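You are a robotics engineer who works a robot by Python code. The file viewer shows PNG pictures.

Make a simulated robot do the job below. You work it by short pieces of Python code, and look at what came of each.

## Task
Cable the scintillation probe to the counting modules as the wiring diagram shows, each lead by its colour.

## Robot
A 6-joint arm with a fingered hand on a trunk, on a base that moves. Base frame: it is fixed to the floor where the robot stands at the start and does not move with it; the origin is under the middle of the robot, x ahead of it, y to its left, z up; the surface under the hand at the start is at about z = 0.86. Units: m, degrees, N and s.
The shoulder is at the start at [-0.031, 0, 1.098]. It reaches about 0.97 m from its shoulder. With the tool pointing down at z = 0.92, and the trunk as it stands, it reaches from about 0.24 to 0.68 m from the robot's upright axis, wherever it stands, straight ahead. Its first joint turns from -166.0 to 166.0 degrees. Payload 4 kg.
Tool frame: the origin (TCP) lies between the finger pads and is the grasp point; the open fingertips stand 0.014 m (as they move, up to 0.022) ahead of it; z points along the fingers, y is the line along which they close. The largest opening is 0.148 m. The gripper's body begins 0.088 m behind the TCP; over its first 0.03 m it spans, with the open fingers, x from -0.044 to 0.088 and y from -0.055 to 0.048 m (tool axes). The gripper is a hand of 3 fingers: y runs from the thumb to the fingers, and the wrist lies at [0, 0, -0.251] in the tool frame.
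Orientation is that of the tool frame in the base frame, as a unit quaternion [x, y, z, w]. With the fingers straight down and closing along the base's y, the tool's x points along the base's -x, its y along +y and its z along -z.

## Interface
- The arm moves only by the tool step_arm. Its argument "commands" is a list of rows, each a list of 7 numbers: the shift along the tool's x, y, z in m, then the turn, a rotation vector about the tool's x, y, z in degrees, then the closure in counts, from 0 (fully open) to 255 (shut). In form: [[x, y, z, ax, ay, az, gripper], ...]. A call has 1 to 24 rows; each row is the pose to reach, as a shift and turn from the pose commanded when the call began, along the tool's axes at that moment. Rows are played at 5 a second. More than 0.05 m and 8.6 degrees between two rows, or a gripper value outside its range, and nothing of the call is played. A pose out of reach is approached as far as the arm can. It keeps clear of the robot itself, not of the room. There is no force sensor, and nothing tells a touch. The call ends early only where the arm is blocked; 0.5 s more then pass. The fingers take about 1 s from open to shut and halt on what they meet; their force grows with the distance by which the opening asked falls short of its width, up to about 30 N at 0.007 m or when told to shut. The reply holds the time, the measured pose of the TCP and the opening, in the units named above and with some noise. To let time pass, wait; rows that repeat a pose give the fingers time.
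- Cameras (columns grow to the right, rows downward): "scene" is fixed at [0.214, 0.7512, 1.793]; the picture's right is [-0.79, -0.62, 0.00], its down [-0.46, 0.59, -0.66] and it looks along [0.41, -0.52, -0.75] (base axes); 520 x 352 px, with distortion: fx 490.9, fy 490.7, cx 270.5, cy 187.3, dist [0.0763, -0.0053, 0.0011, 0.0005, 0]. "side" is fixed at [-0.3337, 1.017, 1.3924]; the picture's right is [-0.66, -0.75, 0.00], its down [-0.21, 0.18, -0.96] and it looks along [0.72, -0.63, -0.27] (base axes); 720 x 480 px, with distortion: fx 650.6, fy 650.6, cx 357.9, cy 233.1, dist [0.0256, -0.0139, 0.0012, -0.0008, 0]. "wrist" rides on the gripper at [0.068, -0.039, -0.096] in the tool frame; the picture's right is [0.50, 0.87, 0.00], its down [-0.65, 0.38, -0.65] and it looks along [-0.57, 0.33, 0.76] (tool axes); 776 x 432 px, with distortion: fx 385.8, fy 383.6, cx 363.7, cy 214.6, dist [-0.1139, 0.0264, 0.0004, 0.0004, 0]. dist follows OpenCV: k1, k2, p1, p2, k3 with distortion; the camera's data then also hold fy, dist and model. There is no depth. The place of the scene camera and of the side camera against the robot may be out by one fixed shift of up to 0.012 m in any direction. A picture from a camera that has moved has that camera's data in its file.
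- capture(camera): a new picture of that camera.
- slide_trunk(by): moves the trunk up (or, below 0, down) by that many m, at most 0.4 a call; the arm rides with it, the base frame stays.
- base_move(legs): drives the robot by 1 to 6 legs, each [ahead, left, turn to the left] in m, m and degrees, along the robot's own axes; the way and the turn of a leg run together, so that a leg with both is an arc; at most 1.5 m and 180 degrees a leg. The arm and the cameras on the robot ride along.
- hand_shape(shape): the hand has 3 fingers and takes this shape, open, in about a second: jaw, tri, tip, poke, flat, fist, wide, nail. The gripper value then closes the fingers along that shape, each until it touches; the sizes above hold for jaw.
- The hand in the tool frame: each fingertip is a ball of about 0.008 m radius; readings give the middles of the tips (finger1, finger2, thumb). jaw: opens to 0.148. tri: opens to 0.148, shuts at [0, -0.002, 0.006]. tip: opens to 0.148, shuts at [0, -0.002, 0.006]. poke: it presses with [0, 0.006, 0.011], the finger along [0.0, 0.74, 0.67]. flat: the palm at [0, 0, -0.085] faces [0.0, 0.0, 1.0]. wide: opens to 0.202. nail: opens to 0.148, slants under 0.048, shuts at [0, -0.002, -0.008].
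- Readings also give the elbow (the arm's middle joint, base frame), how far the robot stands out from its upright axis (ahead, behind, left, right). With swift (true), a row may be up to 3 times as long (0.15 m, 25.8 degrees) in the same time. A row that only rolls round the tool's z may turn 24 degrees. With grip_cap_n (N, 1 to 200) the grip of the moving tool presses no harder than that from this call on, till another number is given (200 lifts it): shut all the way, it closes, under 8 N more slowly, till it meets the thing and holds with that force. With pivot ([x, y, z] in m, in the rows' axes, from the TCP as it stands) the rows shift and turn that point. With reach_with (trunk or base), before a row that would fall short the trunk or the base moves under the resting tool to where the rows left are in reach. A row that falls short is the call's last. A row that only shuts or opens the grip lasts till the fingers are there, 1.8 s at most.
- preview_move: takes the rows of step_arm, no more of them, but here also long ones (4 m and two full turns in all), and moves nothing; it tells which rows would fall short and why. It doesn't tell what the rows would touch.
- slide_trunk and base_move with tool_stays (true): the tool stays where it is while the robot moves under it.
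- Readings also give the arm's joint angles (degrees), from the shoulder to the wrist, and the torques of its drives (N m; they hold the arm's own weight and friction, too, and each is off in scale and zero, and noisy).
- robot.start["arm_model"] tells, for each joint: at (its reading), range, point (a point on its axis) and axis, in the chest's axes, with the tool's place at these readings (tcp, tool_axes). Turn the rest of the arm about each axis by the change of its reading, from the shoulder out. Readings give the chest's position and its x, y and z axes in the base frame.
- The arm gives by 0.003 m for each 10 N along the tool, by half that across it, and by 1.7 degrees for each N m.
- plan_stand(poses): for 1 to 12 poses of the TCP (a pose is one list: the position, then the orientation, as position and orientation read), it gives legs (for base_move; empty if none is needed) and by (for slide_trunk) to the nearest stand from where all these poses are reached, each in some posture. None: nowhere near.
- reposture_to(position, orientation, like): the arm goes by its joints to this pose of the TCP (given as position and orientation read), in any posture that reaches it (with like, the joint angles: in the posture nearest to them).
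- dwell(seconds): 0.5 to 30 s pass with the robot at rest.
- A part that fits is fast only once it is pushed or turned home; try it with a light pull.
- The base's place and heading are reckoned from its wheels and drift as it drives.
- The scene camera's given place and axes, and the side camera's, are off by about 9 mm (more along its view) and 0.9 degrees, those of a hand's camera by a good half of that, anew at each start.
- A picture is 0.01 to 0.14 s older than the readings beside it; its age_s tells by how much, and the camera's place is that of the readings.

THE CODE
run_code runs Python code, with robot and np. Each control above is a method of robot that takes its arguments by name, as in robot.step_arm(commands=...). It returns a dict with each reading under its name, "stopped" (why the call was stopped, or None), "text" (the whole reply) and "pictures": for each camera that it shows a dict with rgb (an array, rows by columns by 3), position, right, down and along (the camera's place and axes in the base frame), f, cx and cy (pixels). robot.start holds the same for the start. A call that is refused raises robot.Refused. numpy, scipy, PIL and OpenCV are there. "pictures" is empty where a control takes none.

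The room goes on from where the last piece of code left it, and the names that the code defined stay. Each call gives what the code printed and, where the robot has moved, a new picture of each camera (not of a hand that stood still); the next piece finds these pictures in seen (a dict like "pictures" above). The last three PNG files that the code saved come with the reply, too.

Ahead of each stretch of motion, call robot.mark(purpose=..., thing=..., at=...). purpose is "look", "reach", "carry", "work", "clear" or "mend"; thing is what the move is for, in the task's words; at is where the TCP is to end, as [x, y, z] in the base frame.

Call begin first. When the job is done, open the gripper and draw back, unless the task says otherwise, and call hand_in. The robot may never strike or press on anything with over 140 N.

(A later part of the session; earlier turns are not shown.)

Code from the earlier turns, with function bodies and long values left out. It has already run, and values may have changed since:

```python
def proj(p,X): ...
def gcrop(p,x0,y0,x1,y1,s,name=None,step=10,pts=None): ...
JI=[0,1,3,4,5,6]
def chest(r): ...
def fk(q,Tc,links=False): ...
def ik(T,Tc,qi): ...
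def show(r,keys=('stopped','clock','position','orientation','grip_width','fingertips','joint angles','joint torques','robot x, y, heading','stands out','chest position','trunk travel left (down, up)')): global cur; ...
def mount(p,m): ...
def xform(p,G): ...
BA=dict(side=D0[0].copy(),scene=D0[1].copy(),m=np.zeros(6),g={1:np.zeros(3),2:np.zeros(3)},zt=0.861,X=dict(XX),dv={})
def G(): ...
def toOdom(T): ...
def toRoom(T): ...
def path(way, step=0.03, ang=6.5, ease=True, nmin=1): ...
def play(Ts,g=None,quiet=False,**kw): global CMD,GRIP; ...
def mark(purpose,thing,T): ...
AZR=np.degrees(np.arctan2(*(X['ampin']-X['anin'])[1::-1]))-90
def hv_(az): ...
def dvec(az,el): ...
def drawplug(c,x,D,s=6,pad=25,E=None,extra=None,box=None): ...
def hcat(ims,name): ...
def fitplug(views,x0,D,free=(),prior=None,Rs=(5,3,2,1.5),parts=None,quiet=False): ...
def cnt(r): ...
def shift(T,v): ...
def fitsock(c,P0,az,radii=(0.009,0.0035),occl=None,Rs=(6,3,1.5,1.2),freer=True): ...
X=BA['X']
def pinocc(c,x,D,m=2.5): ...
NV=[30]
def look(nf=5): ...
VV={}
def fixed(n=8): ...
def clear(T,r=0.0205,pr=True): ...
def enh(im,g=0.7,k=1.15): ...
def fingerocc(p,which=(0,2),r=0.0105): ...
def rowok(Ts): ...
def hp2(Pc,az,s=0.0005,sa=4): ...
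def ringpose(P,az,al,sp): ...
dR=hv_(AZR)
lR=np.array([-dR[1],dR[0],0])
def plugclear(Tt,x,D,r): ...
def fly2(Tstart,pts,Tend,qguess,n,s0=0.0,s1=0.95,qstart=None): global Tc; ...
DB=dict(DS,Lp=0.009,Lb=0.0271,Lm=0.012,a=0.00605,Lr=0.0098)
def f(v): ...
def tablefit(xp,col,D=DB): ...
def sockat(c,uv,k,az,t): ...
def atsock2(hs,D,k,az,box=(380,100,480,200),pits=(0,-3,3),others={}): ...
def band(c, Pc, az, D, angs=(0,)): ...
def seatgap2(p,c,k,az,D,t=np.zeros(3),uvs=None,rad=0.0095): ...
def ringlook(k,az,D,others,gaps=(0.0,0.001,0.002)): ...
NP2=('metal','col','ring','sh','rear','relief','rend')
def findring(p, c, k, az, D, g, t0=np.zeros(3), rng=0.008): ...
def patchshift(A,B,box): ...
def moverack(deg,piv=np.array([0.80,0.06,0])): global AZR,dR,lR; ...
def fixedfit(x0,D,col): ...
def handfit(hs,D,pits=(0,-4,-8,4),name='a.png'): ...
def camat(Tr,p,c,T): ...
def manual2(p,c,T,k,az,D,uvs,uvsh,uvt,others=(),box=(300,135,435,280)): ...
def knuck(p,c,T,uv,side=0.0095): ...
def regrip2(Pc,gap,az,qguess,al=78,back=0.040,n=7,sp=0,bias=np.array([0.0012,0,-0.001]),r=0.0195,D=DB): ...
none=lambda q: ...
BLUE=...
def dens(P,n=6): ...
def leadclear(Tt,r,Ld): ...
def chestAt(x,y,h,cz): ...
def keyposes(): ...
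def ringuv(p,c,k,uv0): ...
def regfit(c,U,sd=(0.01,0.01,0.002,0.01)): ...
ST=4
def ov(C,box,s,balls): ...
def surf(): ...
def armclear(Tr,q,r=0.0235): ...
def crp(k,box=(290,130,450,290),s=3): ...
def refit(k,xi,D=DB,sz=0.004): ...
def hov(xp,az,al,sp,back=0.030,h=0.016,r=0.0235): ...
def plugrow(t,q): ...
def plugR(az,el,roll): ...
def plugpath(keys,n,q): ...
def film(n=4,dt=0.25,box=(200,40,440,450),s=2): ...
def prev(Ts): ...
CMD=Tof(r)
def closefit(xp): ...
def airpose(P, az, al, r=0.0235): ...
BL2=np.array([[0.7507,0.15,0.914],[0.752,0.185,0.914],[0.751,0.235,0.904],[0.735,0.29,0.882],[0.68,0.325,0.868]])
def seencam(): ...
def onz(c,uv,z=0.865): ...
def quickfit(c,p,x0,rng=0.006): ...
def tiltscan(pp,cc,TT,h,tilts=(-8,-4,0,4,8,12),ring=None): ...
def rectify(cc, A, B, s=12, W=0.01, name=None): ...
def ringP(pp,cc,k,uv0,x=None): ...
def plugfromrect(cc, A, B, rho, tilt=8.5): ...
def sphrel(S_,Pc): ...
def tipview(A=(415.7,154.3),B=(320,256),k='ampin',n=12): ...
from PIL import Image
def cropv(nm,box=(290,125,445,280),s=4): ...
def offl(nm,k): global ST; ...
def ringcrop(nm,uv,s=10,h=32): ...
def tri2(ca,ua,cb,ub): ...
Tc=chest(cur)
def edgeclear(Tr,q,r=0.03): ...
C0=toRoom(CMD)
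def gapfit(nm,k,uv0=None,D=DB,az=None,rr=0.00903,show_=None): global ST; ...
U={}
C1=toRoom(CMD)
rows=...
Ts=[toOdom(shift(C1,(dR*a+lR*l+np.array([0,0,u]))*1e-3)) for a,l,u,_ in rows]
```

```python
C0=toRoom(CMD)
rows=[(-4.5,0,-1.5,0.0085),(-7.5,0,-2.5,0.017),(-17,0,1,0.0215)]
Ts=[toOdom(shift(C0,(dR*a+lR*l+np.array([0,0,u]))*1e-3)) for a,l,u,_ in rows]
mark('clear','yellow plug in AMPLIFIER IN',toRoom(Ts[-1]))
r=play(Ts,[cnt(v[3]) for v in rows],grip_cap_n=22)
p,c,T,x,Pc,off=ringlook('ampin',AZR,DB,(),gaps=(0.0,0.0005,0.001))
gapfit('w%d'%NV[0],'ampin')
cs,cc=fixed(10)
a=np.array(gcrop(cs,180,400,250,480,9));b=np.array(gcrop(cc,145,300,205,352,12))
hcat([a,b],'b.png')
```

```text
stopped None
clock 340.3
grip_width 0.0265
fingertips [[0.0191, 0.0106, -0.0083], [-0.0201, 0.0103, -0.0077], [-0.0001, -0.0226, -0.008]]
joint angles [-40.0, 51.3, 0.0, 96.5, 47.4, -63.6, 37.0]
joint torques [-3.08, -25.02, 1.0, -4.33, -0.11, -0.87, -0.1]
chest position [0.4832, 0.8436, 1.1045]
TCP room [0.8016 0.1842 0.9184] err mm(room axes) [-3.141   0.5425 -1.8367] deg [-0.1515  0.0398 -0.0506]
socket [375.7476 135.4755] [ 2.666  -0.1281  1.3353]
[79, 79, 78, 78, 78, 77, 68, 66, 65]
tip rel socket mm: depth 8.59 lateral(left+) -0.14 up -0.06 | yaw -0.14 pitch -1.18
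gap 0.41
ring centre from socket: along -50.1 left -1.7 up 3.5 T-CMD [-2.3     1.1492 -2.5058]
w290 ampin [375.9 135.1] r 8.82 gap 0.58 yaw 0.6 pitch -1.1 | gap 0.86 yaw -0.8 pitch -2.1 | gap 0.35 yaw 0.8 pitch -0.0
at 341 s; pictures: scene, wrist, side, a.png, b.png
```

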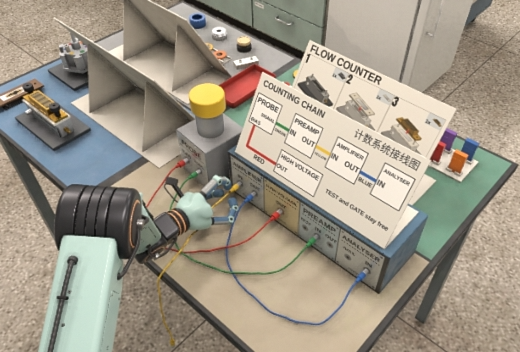

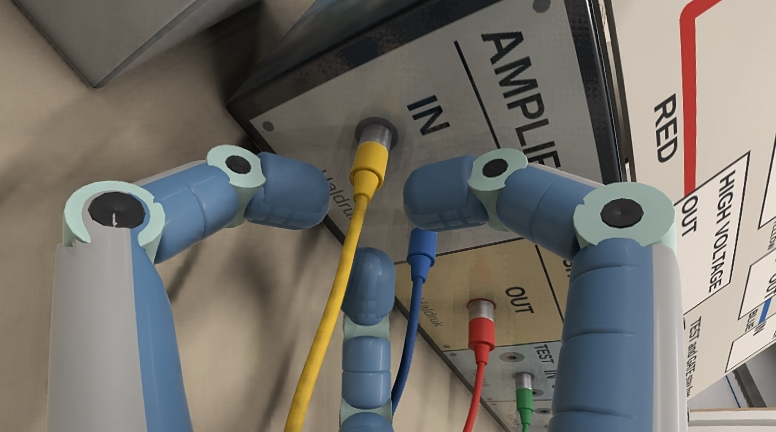

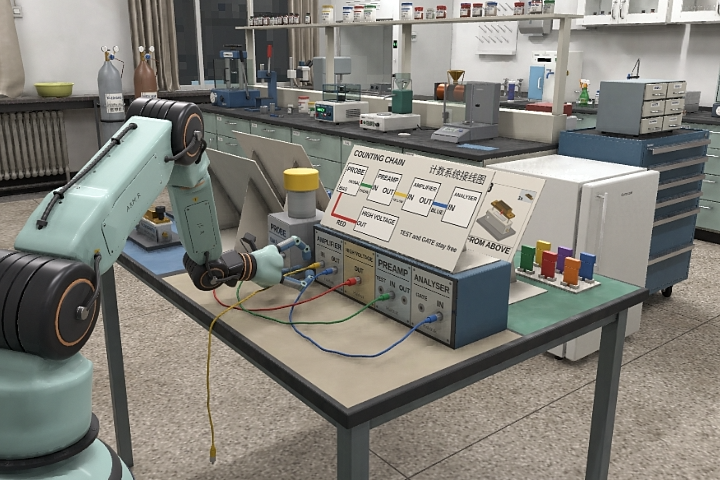

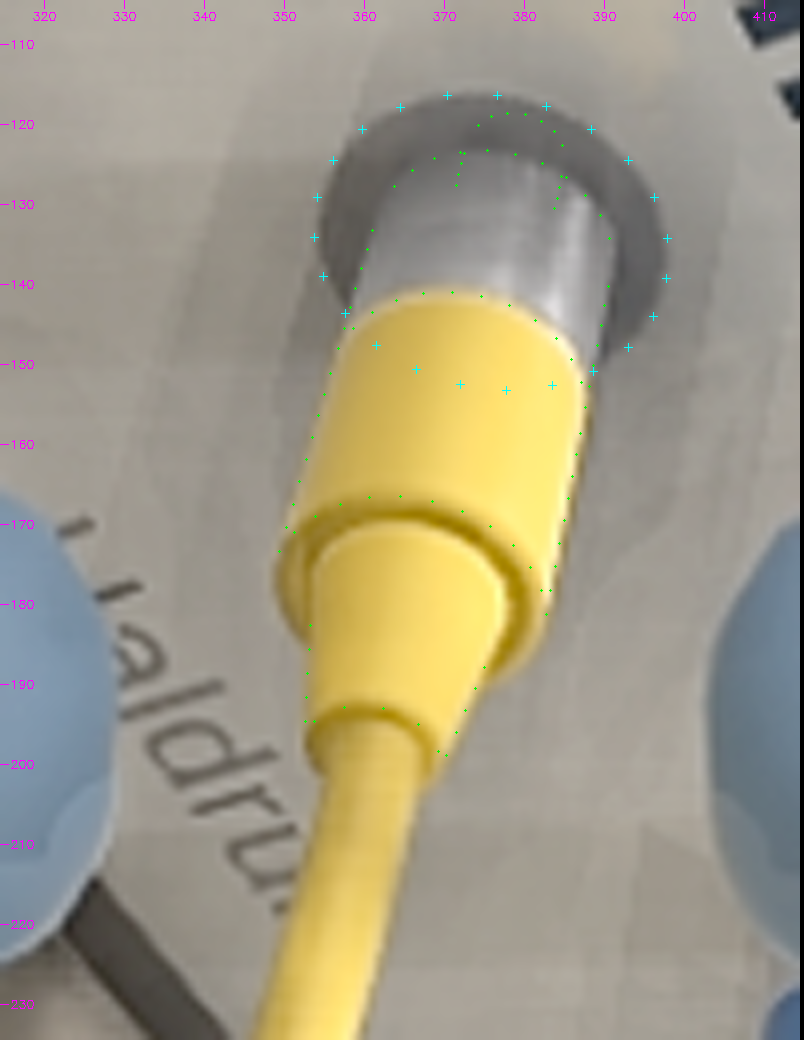

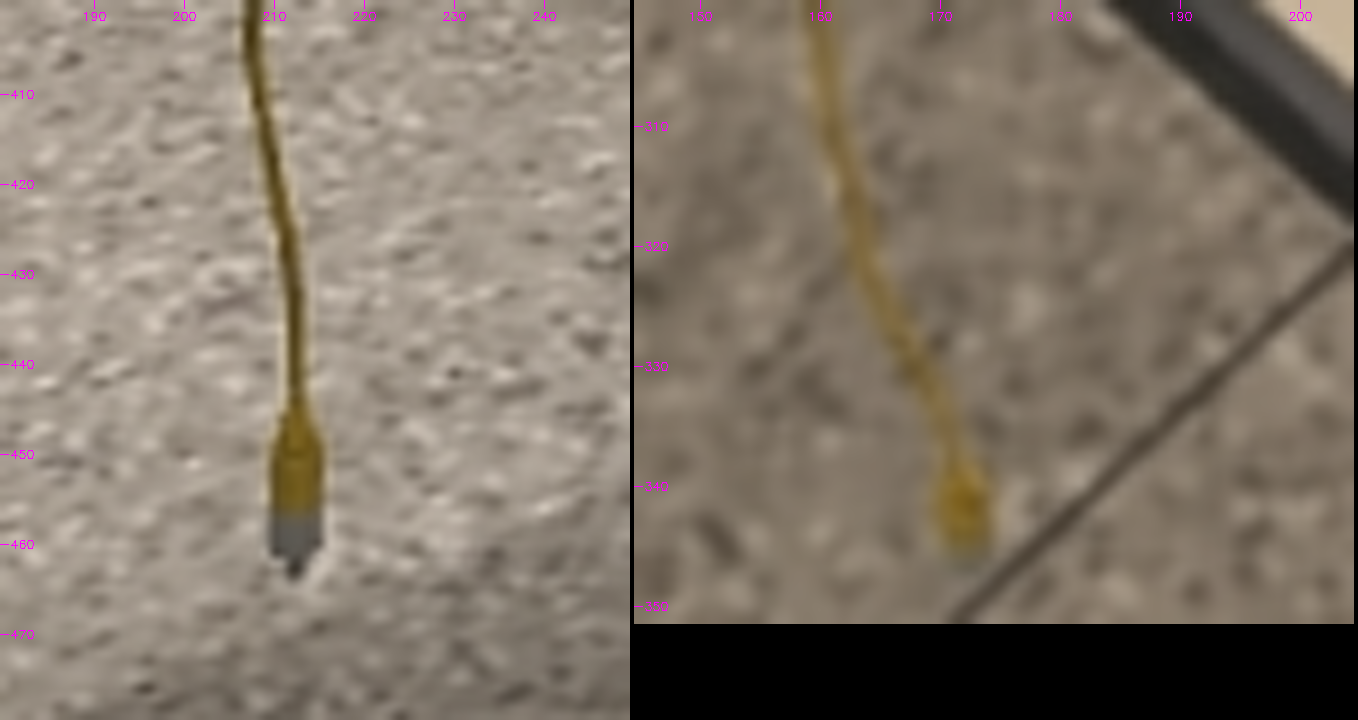

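```python
PH,e1,e2=tri2(cs,(212.4,453.0),cc,(171.9,341.7));print(PH,e1,e2)
print(np.round(BL2,3),np.round(BLUE,3))
a=np.array(gcrop(cs,280,275,450,365,6));b=np.array(gcrop(cc,210,205,380,325,6))
Image.fromarray(a).save('a.png');Image.fromarray(b).save('b.png')
print(X['prein'],X['preout'])
```

```text
[0.7905 0.4493 0.5613] [-0.2524  0.0363] [ 0.1921 -0.0791]
[[0.751 0.15  0.914]
 [0.752 0.185 0.914]
 [0.751 0.235 0.904]
 [0.735 0.29  0.882]
 [0.68  0.325 0.868]] [[0.424 0.198 0.914]
 [0.424 0.225 0.909]
 [0.424 0.25  0.899]
 [0.427 0.28  0.887]
 [0.437 0.307 0.877]
 [0.48  0.337 0.868]
 [0.535 0.348 0.863]
 [0.62  0.336 0.863]]
[0.5559 0.1551 0.9139] [0.5204 0.1567 0.9139]
at 341 s; pictures: a.png, b.png
```

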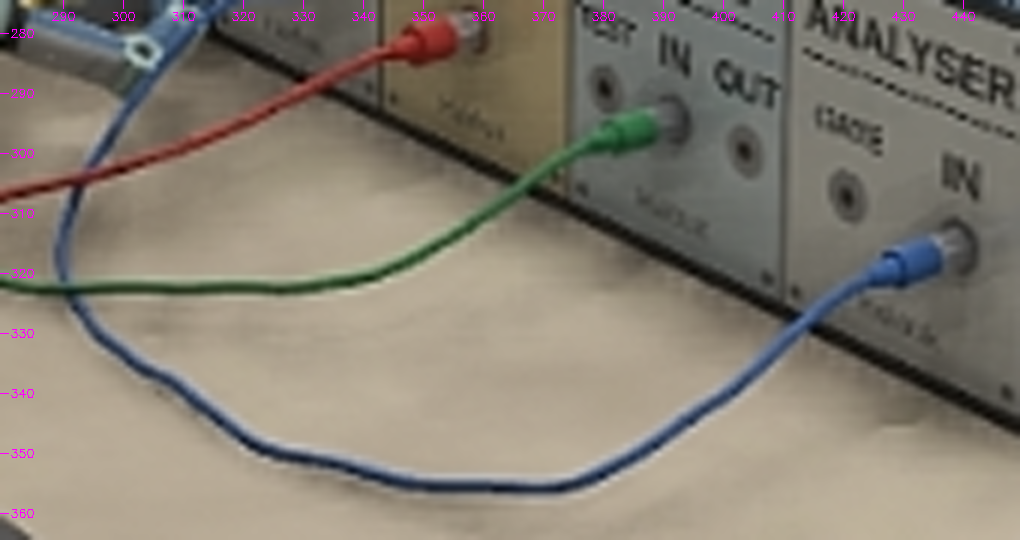

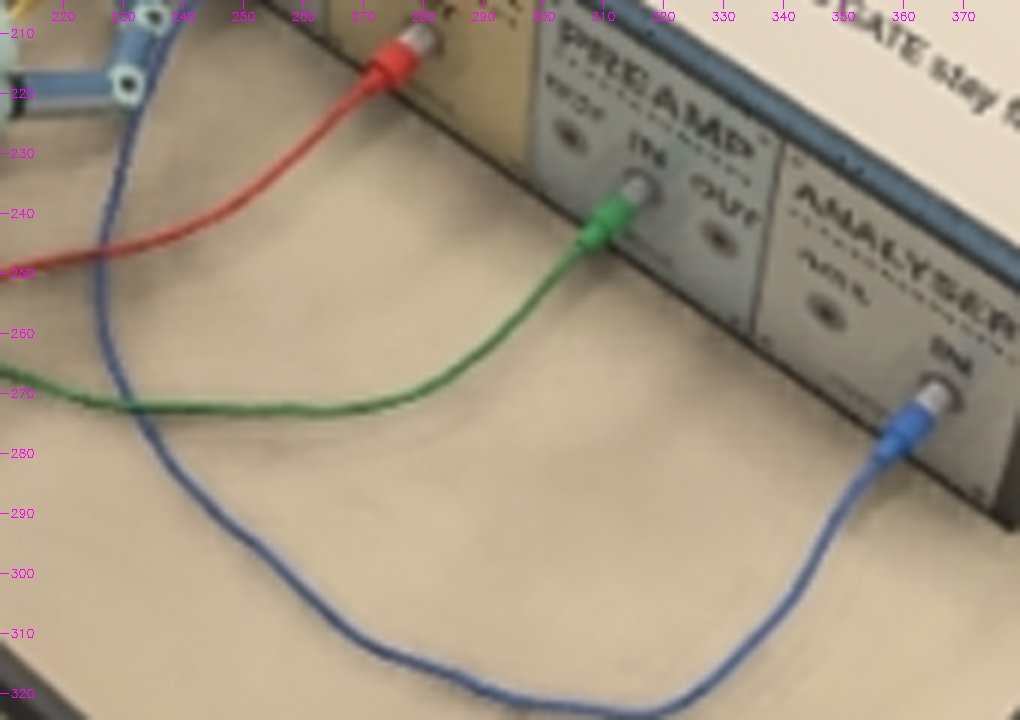

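```python
gs_=np.array([(379,297.8),(372,301.8),(364,307.5),(356,313),(348,317.7),(340,321),(328,322.7),(310,322.3),(290,322.5)],float)
gc_=np.array([(307,245),(302,250.5),(296,257.5),(290,263.5),(283,268.5),(275,271.7),(263,273.2),(248,272.9),(232,272.6),(220,270.5)],float)
def densify(P,n=30):
    return np.vstack([np.linspace(a,b,n,endpoint=False) for a,b in zip(P[:-1],P[1:])])
gd=densify(gc_);GREEN=[]
for u in gs_:
    best=min(((np.linalg.norm(t[1])+np.linalg.norm(t[2]),tuple(t[0])) for t in (tri2(cs,u,cc,v) for v in gd[::2])));GREEN.append(best[1]);print(np.round(best[1],4),round(best[0],2))
GREEN=np.array(GREEN)
print(tri2(cs,(403.6,299.4),cc,(329.3,244.2)))
```

```text
[0.5582 0.1886 0.9151] 0.83
[0.5604 0.2042 0.9104] 0.01
[0.5627 0.223  0.9027] 0.18
[0.5665 0.2408 0.8949] 0.04
[0.5735 0.2553 0.8868] 0.03
[0.5834 0.2672 0.8801] 0.07
[0.6006 0.283  0.8754] 0.31
[0.6297 0.3047 0.8729] 0.47
[0.6661 0.327  0.8668] 0.31
(array([0.5212, 0.1559, 0.9145]), array([-0.1224,  0.0351]), array([ 0.1065, -0.0374]))
at 341 s; pictures: none, as the robot has not moved
```

```python
GREEN2=np.vstack([X['prein']-dR*0.027,GREEN[1:]])
xg=np.r_[X['prein'],AZR,0]
def tableclear(Tr,q):
    _,Lk=fk(q,Tc,True);Lr=Lk@G()[:3,:3].T+G()[:3,3];return Lr[4][2]-0.058-0.86
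for al in (60,66,72):
    for sp in (-35,-25,-15,0,15):
        Tg=ringpose(X['preout']-dR*0.019,AZR,al,sp);q,e=ik(toOdom(Tg),Tc,[-7,33,0,115,12,-45,10])
        tips=(np.array([hv_(a)*0.0143+[0,0,-0.008] for a in (30,150,270)])@Tg[:3,:3].T+Tg[:3,3]-X['preout'])
        ang=np.degrees(np.arctan2(tips[:,2],tips@lR));o=clear(Tg,0.0143,False);o2=clear(Tg,0.019,False)
        print(al,sp,np.round(q[JI]),np.round(ang),'green plug %.1f (open %.1f) lead %.1f (open %.1f)'%(plugclear(Tg,xg,DB,0.0143)*1e3,plugclear(Tg,xg,DB,0.019)*1e3,leadclear(Tg,0.0143,GREEN2)*1e3,leadclear(Tg,0.019,GREEN2)*1e3),'blue %.0f'%(leadclear(Tg,0.0143,BLUE)*1e3),'rack',o['rack'][0],'table',o['table'],'wrist %.0f'%(tableclear(Tg,q)*1e3))
```

```text
60 -35 [-16.  40. 111.  45. -51.   3.] [ 55. 172. -62.] green plug 13.9 (open 14.2) lead -10.1 (open -11.0) blue 50 rack 1.7 table (np.float64(11.9), np.float64(44.7)) wrist 95
60 -25 [-14.  38. 112.  38. -46.  15.] [  65. -178.  -52.] green plug 10.1 (open 11.1) lead -11.2 (open -9.6) blue 44 rack 1.7 table (np.float64(18.6), np.float64(48.8)) wrist 106
60 -15 [-12.  36. 113.  30. -42.  29.] [  75. -168.  -42.] green plug 5.7 (open 6.5) lead -8.8 (open -8.4) blue 40 rack 1.7 table (np.float64(26.0), np.float64(52.3)) wrist 113
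60 0 [ -8.  35. 115.  13. -39.  53.] [  90. -153.  -27.] green plug -0.4 (open -0.6) lead -9.3 (open -7.2) blue 39 rack 1.7 table (np.float64(33.8), np.float64(54.4)) wrist 117
60 15 [ -4.  35. 115.  -4. -41.  78.] [ 105. -138.  -12.] green plug -3.8 (open -4.8) lead -9.3 (open -9.8) blue 43 rack 1.7 table (np.float64(26.0), np.float64(52.3)) wrist 113
66 -35 [-15.  41. 113.  36. -57.  10.] [ 55. 173. -63.] green plug 14.0 (open 14.3) lead -6.0 (open -6.2) blue 46 rack 5.2 table (np.float64(8.0), np.float64(36.8)) wrist 77
66 -25 [-13.  40. 114.  30. -54.  22.] [  65. -177.  -53.] green plug 11.1 (open 12.1) lead -8.8 (open -9.9) blue 41 rack 5.2 table (np.float64(14.3), np.float64(40.0)) wrist 85
66 -15 [-11.  38. 115.  23. -51.  34.] [  75. -167.  -43.] green plug 6.5 (open 7.4) lead -12.1 (open -10.6) blue 38 rack 5.2 table (np.float64(21.4), np.float64(42.7)) wrist 91
66 0 [ -8.  38. 116.  12. -49.  55.] [  90. -152.  -28.] green plug -0.1 (open -0.3) lead -7.7 (open -4.8) blue 39 rack 5.2 table (np.float64(32.2), np.float64(44.5)) wrist 95
66 15 [ -5.  38. 117.  -1. -50.  76.] [ 105. -137.  -13.] green plug -4.6 (open -5.2) lead -11.0 (open -10.2) blue 45 rack 5.2 table (np.float64(21.4), np.float64(42.7)) wrist 91
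72 -35 [-13.  43. 115.  28. -64.  15.] [ 55. 174. -64.] green plug 14.0 (open 14.3) lead -1.3 (open -1.6) blue 41 rack 7.9 table (np.float64(4.2), np.float64(28.9)) wrist 57
72 -25 [-12.  42. 115.  24. -61.  26.] [  65. -176.  -54.] green plug 12.1 (open 12.9) lead -6.2 (open -6.7) blue 38 rack 7.9 table (np.float64(10.0), np.float64(31.3)) wrist 64
72 -15 [-10.  41. 116.  19. -60.  38.] [  75. -166.  -44.] green plug 7.4 (open 8.2) lead -8.7 (open -9.9) blue 37 rack 7.9 table (np.float64(16.9), np.float64(33.2)) wrist 68
72 0 [ -8.  40. 117.  11. -59.  56.] [  90. -151.  -29.] green plug 0.2 (open 0.2) lead -8.5 (open -7.6) blue 39 rack 7.9 table (np.float64(28.6), np.float64(34.7)) wrist 71
72 15 [ -6.  41. 117.   2. -59.  74.] [ 105. -136.  -14.] green plug -5.1 (open -6.2) lead -9.9 (open -8.3) blue 44 rack 7.9 table (np.float64(16.9), np.float64(33.2)) wrist 68
at 341 s; pictures: none, as the robot has not moved
```

```python
def ytrace(cam,box):
    im=cam['rgb'].astype(float);m=(np.minimum(im[...,0],im[...,1]*1.25)-im[...,2]);pts=[]
    for y in range(box[1],box[3]):
        row=m[y,box[0]:box[2]];row=row-np.median(row);i=np.argmax(row)
        if row[i]>22:
            lo=max(i-3,0);w=np.clip(row[lo:i+4]-0.4*row[i],0,None);pts.append((box[0]+lo+(w*np.arange(len(w))).sum()/w.sum(),y))
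    return np.array(pts)
ys=ytrace(cs,(195,325,225,448));yc=ytrace(cc,(148,280,185,340));print(len(ys),len(yc))
ycd=densify(yc,3);YH=[]
for u in ys[::10]:
    best=min(((np.linalg.norm(t[1])+np.linalg.norm(t[2]),tuple(t[0])) for t in (tri2(cs,u,cc,v) for v in ycd)));YH.append(best[1]);print(np.round(u,1),np.round(best[1],4),round(best[0],2))
YH=np.array(YH)
```

```text
122 60
[211.2 325. ] [0.788  0.436  0.8524] 0.95
[209.4 335. ] [0.7951 0.4365 0.8283] 0.02
[208.9 345. ] [0.795  0.439  0.8069] 0.02
[208.6 355. ] [0.7991 0.4389 0.783 ] 0.03
[207.8 365. ] [0.7963 0.4435 0.763 ] 0.0
[207.3 375. ] [0.7977 0.4454 0.7404] 0.01
[207.6 385. ] [0.728  0.4818 0.7601] 0.01
[208. 395.] [0.8293 0.4304 0.6748] 0.02
[207.9 406. ] [0.8095 0.4425 0.6621] 0.01
[209.3 416. ] [0.8703 0.4096 0.5967] 0.0
[211.5 426. ] [0.9179 0.3813 0.5367] 0.0
[212.4 436. ] [0.9465 0.3658 0.4891] 0.0
[212.6 446. ] [0.9636 0.3581 0.4495] 0.03
at 341 s; pictures: none, as the robot has not moved
```

```python
YEL=np.array([(0.802,0.18,0.913),(0.803,0.25,0.902),(0.797,0.35,0.88),(0.788,0.42,0.866),(0.789,0.436,0.852),(0.795,0.437,0.828),(0.797,0.4454,0.74),(0.796,0.451,0.66),(0.791,0.449,0.62),(0.7905,0.4493,0.578)])
def airpose2(Pc,az,al):
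    T_=airpose(Pc,az,al,0.0);return T_
AZA=-60;ALA=31
PHc=PH+np.array([0,0,0.001])
Tair=airpose2(PHc,AZA,ALA);Tpre=shift(Tair,-hv_(AZA)*0.012+[0,0,0.004])
C0=toRoom(CMD);Tc=chest(cur)
S1=shift(C0,-dR*0.012+[0,0,0.016]);S2=shift(C0,-dR*0.034+[0,0,0.042])
pts=[(0.803,0.33,0.975),(0.785,0.46,0.955),(0.762,0.528,0.86),(0.752,0.53,0.70),(0.757,0.512,0.60),(0.770,0.484,0.568)]
T2,Q=fly2(S2,pts,Tpre,[-39,76,0,106,13,-40,-127],24,0.03,0.85,qstart=np.array(cur['joint angles'],float))
for t,q in zip(T2,Q):
    tr=toRoom(t);z=tr[:3,2];ec,Lr=edgeclear(tr,q,0.031);print(np.round(tr[:3,3],3),np.round(q[JI]),'az %.0f al %.0f'%(np.degrees(np.arctan2(z[1],z[0])),np.degrees(np.arccos(-z[2]))),ec,'lead %.0f'%(leadclear(tr,0.031,YEL)*1e3),'wrist r %.2f'%np.hypot(Lr[4][0]-0.48,Lr[4][1]-0.80))
Ts=[toOdom(S1),toOdom(S2)]+T2;rowok(Ts)
```

```text
[0.806 0.231 0.965] [-44.  42. 107.  51. -65.  36.] az -92 al 77 {'hand': 72, 'neck': 78, 'drum': 110, 'fore': 138} lead 43 wrist r 0.47
[0.806 0.262 0.97 ] [-45.  38. 113.  49. -64.  29.] az -89 al 75 {'hand': 72, 'neck': 87, 'drum': 134, 'fore': 161} lead 51 wrist r 0.44
[0.805 0.293 0.974] [-47.  35. 119.  47. -63.  21.] az -86 al 73 {'hand': 69, 'neck': 94, 'drum': 157, 'fore': 184} lead 53 wrist r 0.41
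[0.803 0.323 0.975] [-48.  31. 125.  45. -61.  12.] az -82 al 70 {'hand': 67, 'neck': 99, 'drum': 179, 'fore': 205} lead 54 wrist r 0.38
[0.801 0.354 0.974] [-49.  28. 131.  43. -60.   3.] az -79 al 68 {'hand': 64, 'neck': 102, 'drum': 200, 'fore': 225} lead 54 wrist r 0.35
[0.798 0.387 0.971] [-51.  25. 136.  41. -59.  -5.] az -76 al 65 {'hand': 63, 'neck': 108, 'drum': 221, 'fore': 245} lead 55 wrist r 0.32
[0.793 0.419 0.966] [-52.  23. 141.  39. -58. -14.] az -72 al 63 {'hand': 64, 'neck': 117, 'drum': 240, 'fore': 262} lead 60 wrist r 0.30
[0.788 0.447 0.959] [-53.  21. 145.  37. -56. -23.] az -69 al 60 {'hand': 73, 'neck': 127, 'drum': 255, 'fore': 276} lead 74 wrist r 0.28
[0.782 0.471 0.95 ] [-54.  20. 148.  35. -55. -31.] az -67 al 57 {'hand': 82, 'neck': 133, 'drum': 265, 'fore': 285} lead 84 wrist r 0.26
[0.776 0.494 0.929] [-55.  21. 150.  33. -54. -40.] az -65 al 54 {'hand': 86, 'neck': 135, 'drum': 268, 'fore': 287} lead 90 wrist r 0.24
[0.769 0.514 0.901] [-55.  23. 152.  31. -53. -48.] az -63 al 49 {'hand': 89, 'neck': 132, 'drum': 265, 'fore': 282} lead 90 wrist r 0.23
[0.763 0.526 0.871] [-54.  27. 151.  29. -52. -57.] az -62 al 45 {'hand': 81, 'neck': 126, 'drum': 255, 'fore': 270} lead 79 wrist r 0.23
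[0.76  0.528 0.843] [-53.  31. 150.  27. -50. -66.] az -62 al 42 {'hand': 72, 'neck': 115, 'drum': 238, 'fore': 252} lead 68 wrist r 0.24
[0.757 0.529 0.814] [-51.  36. 148.  25. -49. -74.] az -63 al 38 {'hand': 70, 'neck': 105, 'drum': 219, 'fore': 232} lead 61 wrist r 0.24
[0.755 0.53  0.782] [-49.  40. 145.  23. -48. -83.] az -62 al 35 {'hand': 74, 'neck': 99, 'drum': 200, 'fore': 210} lead 62 wrist r 0.25
[0.753 0.53  0.751] [-48.  45. 142.  21. -47. -92.] az -62 al 33 {'hand': 84, 'neck': 96, 'drum': 180, 'fore': 188} lead 63 wrist r 0.26
[0.752 0.53  0.719] [ -46.   50.  139.   19.  -45. -100.] az -62 al 30 {'hand': 90, 'neck': 95, 'drum': 162, 'fore': 167} lead 65 wrist r 0.27
[0.752 0.53  0.688] [ -45.   54.  135.   17.  -44. -109.] az -61 al 28 {'hand': 99, 'neck': 99, 'drum': 146, 'fore': 148} lead 68 wrist r 0.27
[0.753 0.526 0.656] [ -43.   59.  131.   15.  -43. -117.] az -59 al 26 {'hand': 106, 'neck': 107, 'drum': 131, 'fore': 129} lead 68 wrist r 0.28
[0.755 0.52  0.625] [ -42.   63.  126.   13.  -42. -126.] az -58 al 25 {'hand': 106, 'neck': 116, 'drum': 119, 'fore': 111} lead 61 wrist r 0.29
[0.757 0.511 0.598] [ -41.   67.  122.   13.  -42. -126.] az -59 al 25 {'hand': 109, 'neck': 118, 'drum': 112, 'fore': 97} lead 53 wrist r 0.30
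[0.766 0.492 0.574] [ -40.   71.  116.   13.  -42. -126.] az -60 al 27 {'hand': 107, 'neck': 115, 'drum': 103, 'fore': 80} lead 36 wrist r 0.31
[0.779 0.468 0.562] [ -39.   74.  111.   13.  -42. -126.] az -60 al 30 {'hand': 101, 'neck': 107, 'drum': 93, 'fore': 65} lead 19 wrist r 0.33
[0.787 0.456 0.559] [ -39.   74.  109.   13.  -42. -126.] az -60 al 31 {'hand': 95, 'neck': 103, 'drum': 87, 'fore': 59} lead 13 wrist r 0.34
max turn 12.5 max step 0.035 rows 26
at 341 s; pictures: none, as the robot has not moved
```

```python
pts=[(0.82,0.33,0.972),(0.84,0.45,0.945),(0.838,0.52,0.85),(0.81,0.53,0.71),(0.778,0.512,0.61),(0.775,0.484,0.57)]
T2,Q=fly2(S2,pts,Tpre,[-39,76,0,106,13,-40,-127],29,0.0,0.95,qstart=np.array(cur['joint angles'],float))
for t,q in zip(T2,Q):
    tr=toRoom(t);z=tr[:3,2];ec,Lr=edgeclear(tr,q,0.031);print(np.round(tr[:3,3],3),np.round(q[JI]),'az %.0f al %.0f'%(np.degrees(np.arctan2(z[1],z[0])),np.degrees(np.arccos(-z[2]))),list(ec.values()),'lead %.0f'%(leadclear(tr,0.031,YEL)*1e3),'wrist r %.2f'%np.hypot(Lr[4][0]-0.48,Lr[4][1]-0.80))
Ts=[toOdom(S1),toOdom(S2)]+T2;rowok(Ts);print(prev(Ts))
clear(S1,0.0225);clear(S2,0.026);print(leadclear(S1,0.0225,YEL),leadclear(S2,0.026,YEL),leadclear(S1,0.0225,BL2),leadclear(S2,0.026,BL2))
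```

```text
[0.808 0.229 0.965] [-44.  43. 106.  50. -64.  33.] az -92 al 77 [69, 78, 109, 137] lead 43 wrist r 0.47
[0.81  0.253 0.968] [-45.  39. 111.  49. -64.  27.] az -89 al 75 [68, 84, 127, 155] lead 49 wrist r 0.45
[0.813 0.278 0.971] [-46.  37. 116.  47. -63.  21.] az -86 al 74 [66, 89, 144, 172] lead 53 wrist r 0.42
[0.816 0.302 0.972] [-48.  34. 120.  46. -62.  15.] az -83 al 72 [64, 93, 161, 188] lead 55 wrist r 0.40
[0.819 0.326 0.972] [-49.  32. 124.  44. -61.   9.] az -81 al 70 [62, 96, 178, 204] lead 57 wrist r 0.39
[0.823 0.351 0.971] [-50.  30. 128.  43. -60.   2.] az -78 al 69 [60, 98, 194, 219] lead 59 wrist r 0.37
[0.828 0.376 0.968] [-52.  28. 131.  42. -59.  -4.] az -75 al 67 [58, 101, 209, 233] lead 60 wrist r 0.35
[0.834 0.401 0.962] [-54.  27. 134.  40. -58. -10.] az -71 al 65 [55, 105, 222, 245] lead 59 wrist r 0.34
[0.838 0.425 0.955] [-55.  27. 136.  39. -57. -16.] az -68 al 63 [57, 110, 233, 255] lead 62 wrist r 0.32
[0.84  0.446 0.947] [-57.  26. 139.  37. -57. -22.] az -66 al 61 [64, 115, 242, 263] lead 66 wrist r 0.31
[0.84  0.464 0.936] [-58.  26. 140.  36. -56. -28.] az -64 al 59 [69, 119, 248, 267] lead 68 wrist r 0.30
[0.84  0.483 0.919] [-58.  27. 142.  34. -55. -34.] az -62 al 56 [73, 120, 250, 268] lead 70 wrist r 0.29
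[0.839 0.5   0.897] [-59.  29. 142.  33. -54. -40.] az -60 al 53 [78, 120, 248, 265] lead 74 wrist r 0.29
[0.839 0.513 0.873] [-59.  32. 142.  32. -53. -46.] az -58 al 50 [74, 118, 243, 259] lead 78 wrist r 0.29
[0.838 0.52  0.851] [-59.  35. 142.  30. -52. -53.] az -58 al 48 [70, 114, 235, 249] lead 76 wrist r 0.29
[0.836 0.523 0.828] [-58.  38. 140.  29. -51. -59.] az -57 al 45 [67, 109, 224, 237] lead 74 wrist r 0.29
[0.832 0.525 0.804] [-57.  41. 139.  27. -50. -65.] az -57 al 43 [69, 105, 212, 224] lead 73 wrist r 0.29
[0.827 0.527 0.78 ] [-56.  44. 138.  26. -50. -71.] az -57 al 41 [73, 104, 200, 210] lead 72 wrist r 0.29
[0.821 0.529 0.755] [-55.  47. 136.  24. -49. -77.] az -57 al 38 [80, 103, 188, 196] lead 69 wrist r 0.29
[0.815 0.53  0.73 ] [-53.  51. 134.  23. -48. -83.] az -58 al 36 [89, 102, 177, 182] lead 65 wrist r 0.29
[0.809 0.53  0.706] [-52.  54. 132.  22. -47. -89.] az -58 al 34 [101, 104, 166, 169] lead 63 wrist r 0.30
[0.801 0.528 0.682] [-50.  57. 130.  20. -46. -95.] az -58 al 32 [108, 108, 155, 155] lead 59 wrist r 0.30
[0.792 0.525 0.659] [ -48.   60.  128.   19.  -45. -101.] az -59 al 30 [112, 113, 144, 141] lead 55 wrist r 0.30
[0.784 0.519 0.636] [ -46.   63.  125.   17.  -44. -108.] az -59 al 29 [113, 117, 134, 127] lead 51 wrist r 0.30
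[0.778 0.513 0.614] [ -44.   66.  122.   16.  -44. -114.] az -59 al 28 [113, 124, 124, 112] lead 46 wrist r 0.30
[0.776 0.503 0.591] [ -43.   69.  118.   14.  -43. -120.] az -59 al 28 [112, 120, 113, 96] lead 37 wrist r 0.31
[0.775 0.487 0.572] [ -40.   72.  114.   13.  -42. -126.] az -59 al 28 [106, 114, 101, 78] lead 26 wrist r 0.32
[0.781 0.467 0.562] [ -39.   74.  111.   13.  -42. -126.] az -60 al 30 [100, 107, 92, 65] lead 17 wrist r 0.33
[0.787 0.456 0.559] [ -39.   74.  109.   13.  -42. -126.] az -60 al 31 [95, 103, 87, 59] lead 13 wrist r 0.34
max turn 9.1 max step 0.034 rows 31
every row is in reach
{}
{}
0.012989486558914484 0.03791584114439165 0.00380642720293096 0.030867918339715635
at 341 s; pictures: scene, wrist, side
```

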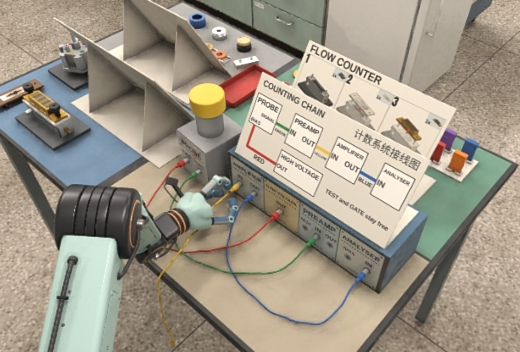

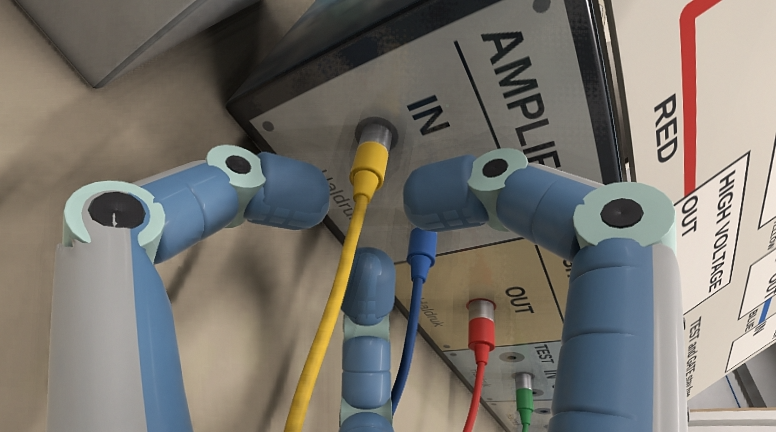

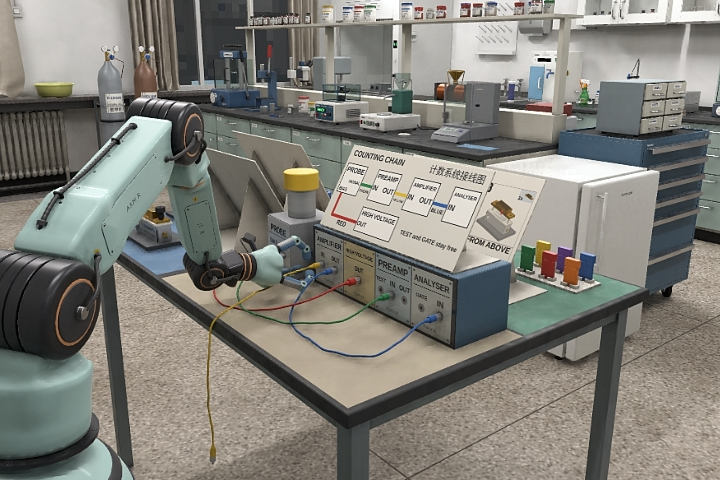

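```python
T2,Q=fly2(S2,pts,Tpre,[-39,76,0,106,13,-40,-127],31,0.0,0.96,qstart=np.array(cur['joint angles'],float))
Ts=[toOdom(S1),toOdom(S2)]+T2;rowok(Ts)
gs=[cnt(0.0225),cnt(0.026)]+[cnt(0.030)]*31
mark('clear','yellow plug in AMPLIFIER IN',toRoom(Ts[5]))
r=play(Ts[:6],gs[:6],quiet=True)
mark('reach','second yellow plug',Tair)
r=play(Ts[6:30],gs[6:30])
p,c,T=look(6);cs,cc=fixed(6)
Image.fromarray(np.array(gcrop(cs,120,330,300,480,5,pts=proj(cs,np.array(p['tips'])@T[:3,:3].T+T[:3,3])))).save('b.png')
Image.fromarray(np.array(gcrop(dict(c,rgb=enh(c['rgb'],0.7,1.1)),100,60,500,380,3,pts=proj(c,[PH,PH+[0,0,0.017],PH-[0,0,0.02]])))).save('a.png')
```

```text
max turn 8.4 max step 0.034 rows 33
TCP room [0.8113 0.2969 0.9688] err mm(room axes) [-4.0992  0.5835 -2.7295] deg [ 0.1972  0.0568 -0.4535]
stopped None
clock 347.8
grip_width 0.0422
fingertips [[0.0263, 0.0147, -0.0081], [-0.0254, 0.015, -0.0084], [-0.0002, -0.0308, -0.0092]]
joint angles [-41.5, 69.6, 0.0, 117.8, 14.2, -42.6, -119.8]
joint torques [-3.54, -22.41, 1.03, 0.07, 0.17, -0.52, -0.05]
chest position [0.4831, 0.8436, 1.1045]
TCP room [0.7704 0.4984 0.5861] err mm(room axes) [-5.5452 -2.144  -1.2832] deg [-0.0542  0.3416 -0.3337]
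at 348 s; pictures: scene, wrist, side, b.png, a.png
```

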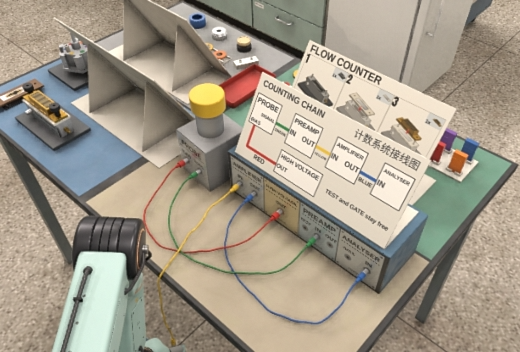

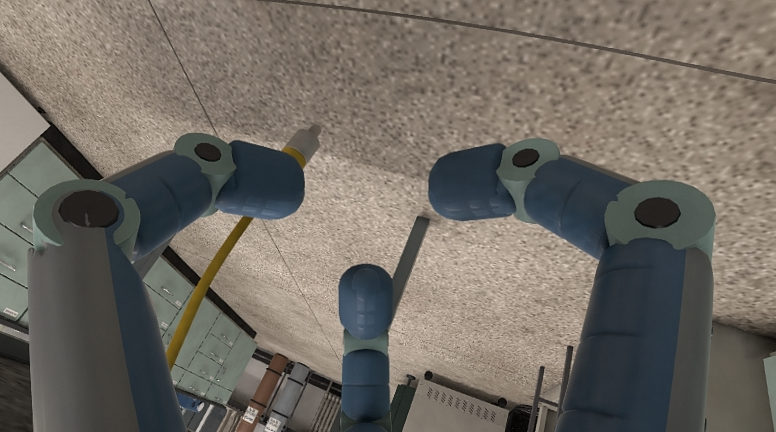

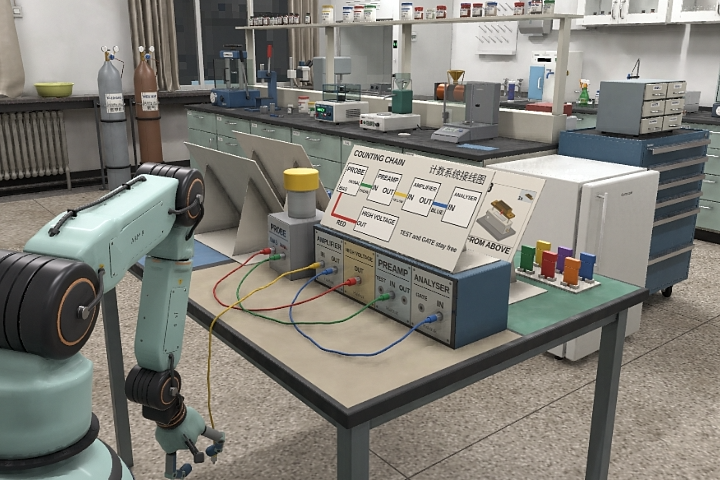

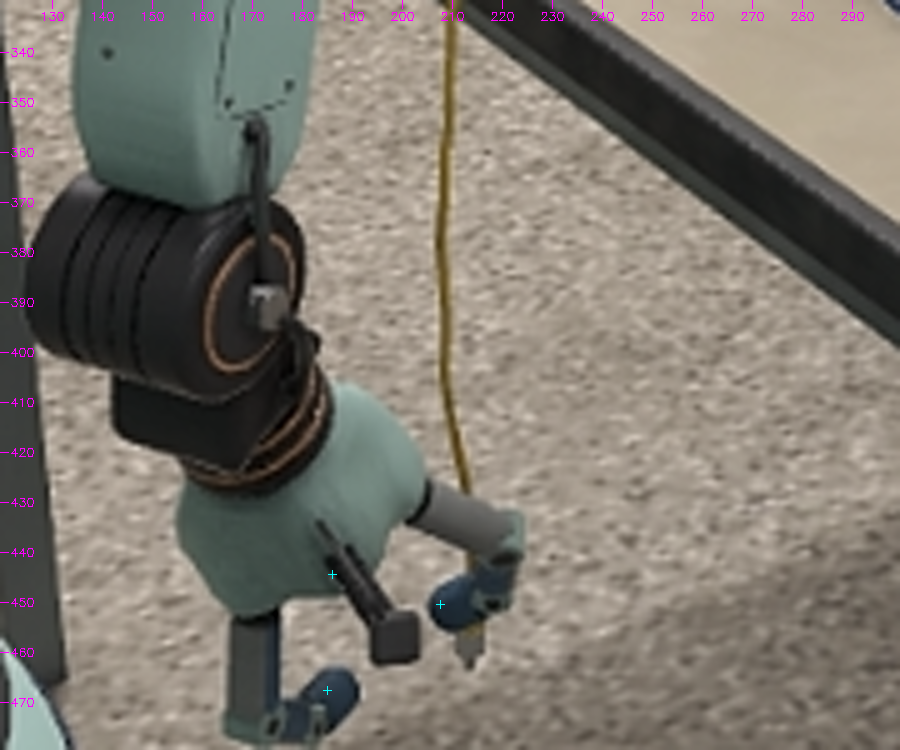

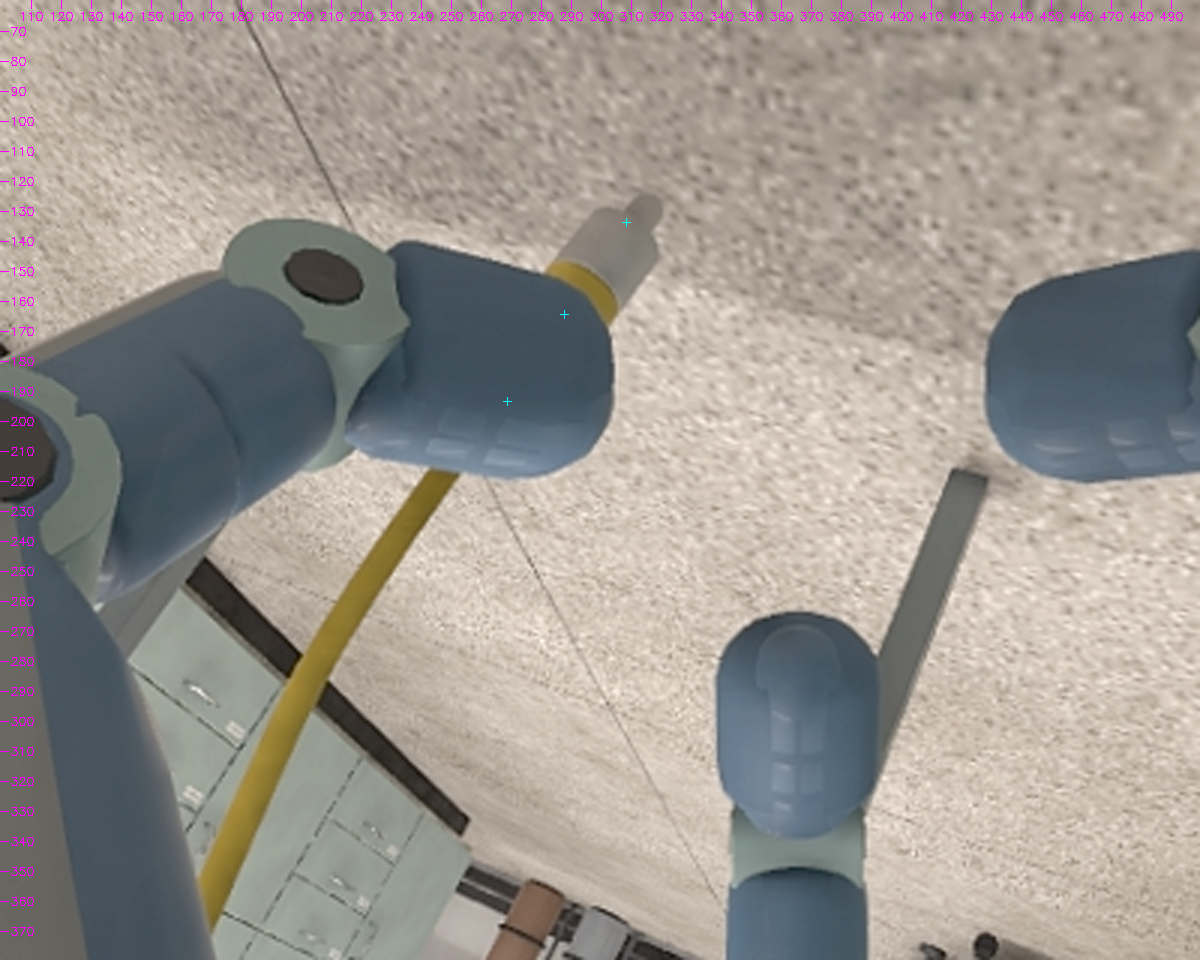

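```python
def handframe(p,c,T,al=59):
    M=ringpose(np.zeros(3),0,al,0)@np.linalg.inv(T);ch=xform(c,M);return ch,M
ch,M=handframe(p,c,T);oc=fingerocc(p,r=0.0105)
S0=(M@np.r_[PH-[0,0,0.0185],1])[:3];d0=M[:3,:3]@[0,0,-1.];x0=np.r_[S0,np.degrees(np.arctan2(d0[1],d0[0])),np.degrees(np.arcsin(d0[2]))];print(x0)
x,_,E=fitplug([(ch,oc)],x0,DB,prior=lambda v:[(v[3]-x0[3])/3,(v[4]-x0[4])/3],Rs=(4,3,2,1.5),parts=('metal','sh','ring','pin'))
Sroom=(np.linalg.inv(M)@np.r_[x[:3],1])[:3];print('shoulder room',Sroom,'side px',proj(cs,Sroom),'dir',np.linalg.inv(M)[:3,:3]@dvec(x[3],x[4]))
print('T-CMD',(T[:3,3]-toRoom(CMD)[:3,3])*1000)
hcat([drawplug(dict(ch,rgb=enh(c['rgb'],0.7,1.1)),x,DB,9,box=(260,110,340,190)),np.array(gcrop(cs,195,435,235,475,18,pts=proj(cs,[Sroom])))],'a.png')
hcat([np.array(gcrop(cc,120,290,220,352,8,pts=proj(cc,np.vstack([Sroom,np.array(p['tips'])@T[:3,:3].T+T[:3,3]]))))],'b.png')
```

```text
[ 0.0471  0.0071 -0.0597  2.3128 -3.4691]
fit [ 0.0424  0.0084 -0.0543] [-0.93 -1.9 ] {} n 49 med 0.09 sd [0.75 0.43 0.92] [0.45 0.82]
shoulder room [0.7869 0.4533 0.5478] side px [[211.665  460.1147]] dir [ 0.0389  0.0493 -0.998 ]
T-CMD [-3.7085 -1.0621 -0.7248]
at 348 s; pictures: a.png, b.png
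```

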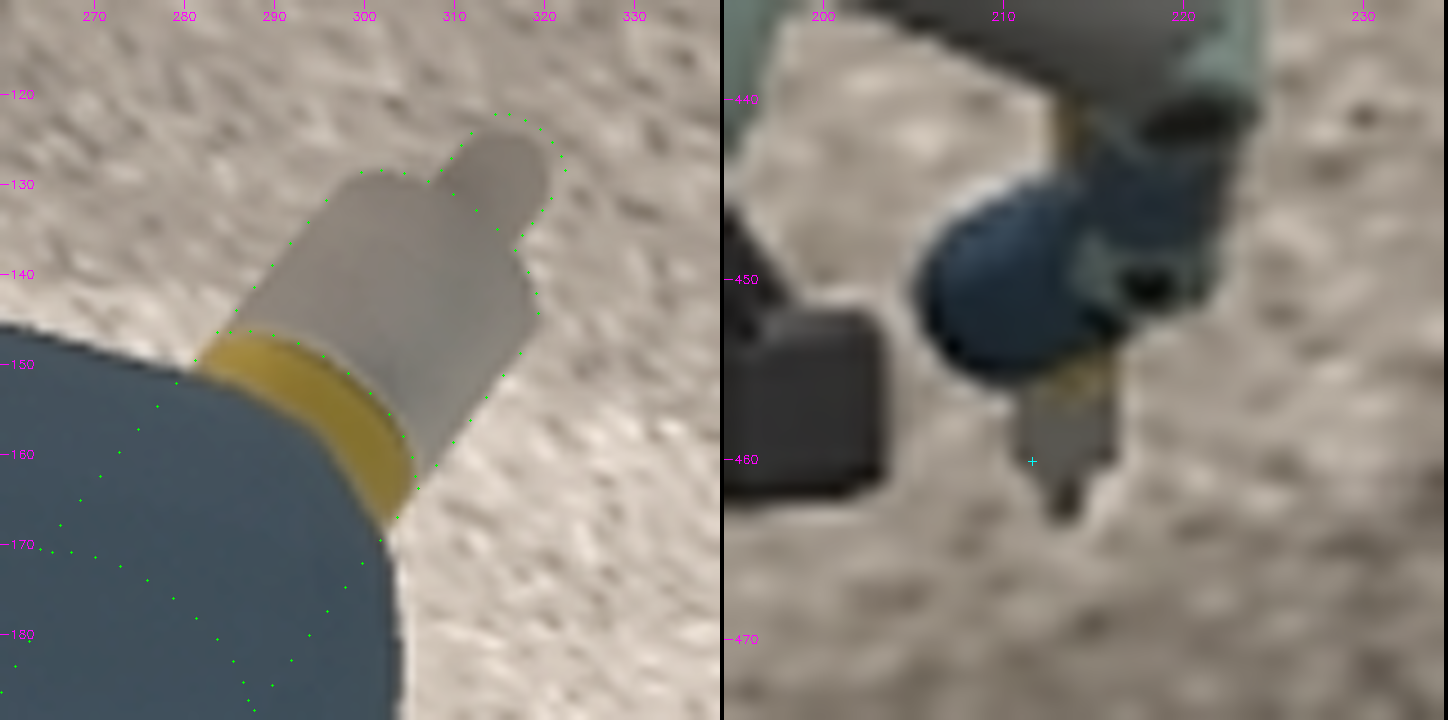

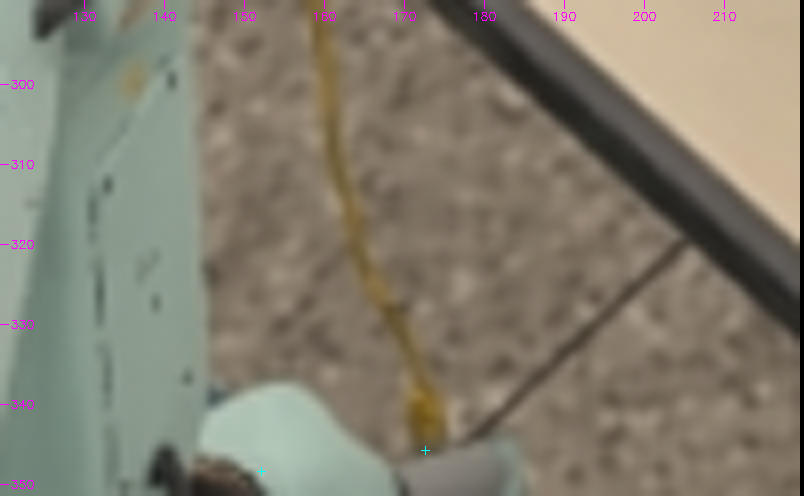

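```python
dpl=np.linalg.inv(M)[:3,:3]@dvec(x[3],x[4]);Pg=Sroom-dpl*0.0205;biasA=T[:3,3]-toRoom(CMD)[:3,3]
Tg=shift(airpose2(Pg,AZA,ALA),-biasA*0.9)
W1=shift(Tg,-hv_(AZA)*0.028+[0,0,0.004])
Ts=path([W1,Tg],step=0.018,ang=5)
for t in Ts: print(np.round(toRoom(t)[:3,3],4))
mark('reach','second yellow plug',Tg)
r=play(Ts,[cnt(0.030)]*(len(Ts)-1)+[cnt(0.025)])
p,c,T=look(2);p,c,T=look(8);ch,M=handframe(p,c,T);oc=fingerocc(p,r=0.0105)
x0=np.r_[0.0205,0,0,0,-1]
x,_,E=fitplug([(ch,oc)],x0,DB,prior=lambda v:[(v[3])/5,(v[4])/5],Rs=(7,5,3,2,1.5),parts=NP2)
hcat([drawplug(dict(ch,rgb=enh(c['rgb'],0.7,1.1)),x,DB,6,box=(290,130,440,290))],'a.png')
```

```text
[0.7763 0.4945 0.5825]
[0.777  0.4824 0.5729]
[0.78   0.4696 0.5654]
[0.7877 0.4563 0.5632]
[0.7915 0.4497 0.5621]
stopped None
clock 349.2
grip_width 0.0341
fingertips [[0.0195, 0.011, -0.0087], [-0.0195, 0.0106, -0.0091], [0.0001, -0.0238, -0.0088]]
joint angles [-38.6, 74.0, 0.0, 108.1, 12.8, -40.9, -126.7]
joint torques [-3.03, -23.41, 0.94, -0.46, 0.01, -0.55, -0.04]
chest position [0.4831, 0.8435, 1.1045]
TCP room [0.7859 0.4487 0.5599] err mm(room axes) [-5.6296 -0.9825 -2.1776] deg [ 0.194  -0.0264  0.0712]
fit [ 0.0198 -0.0003 -0.0015] [-2.73  2.56] {} n 81 med 0.11 sd [0.2  0.16 0.18] [0.28 0.35]
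at 349 s; pictures: scene, wrist, side, a.png
```

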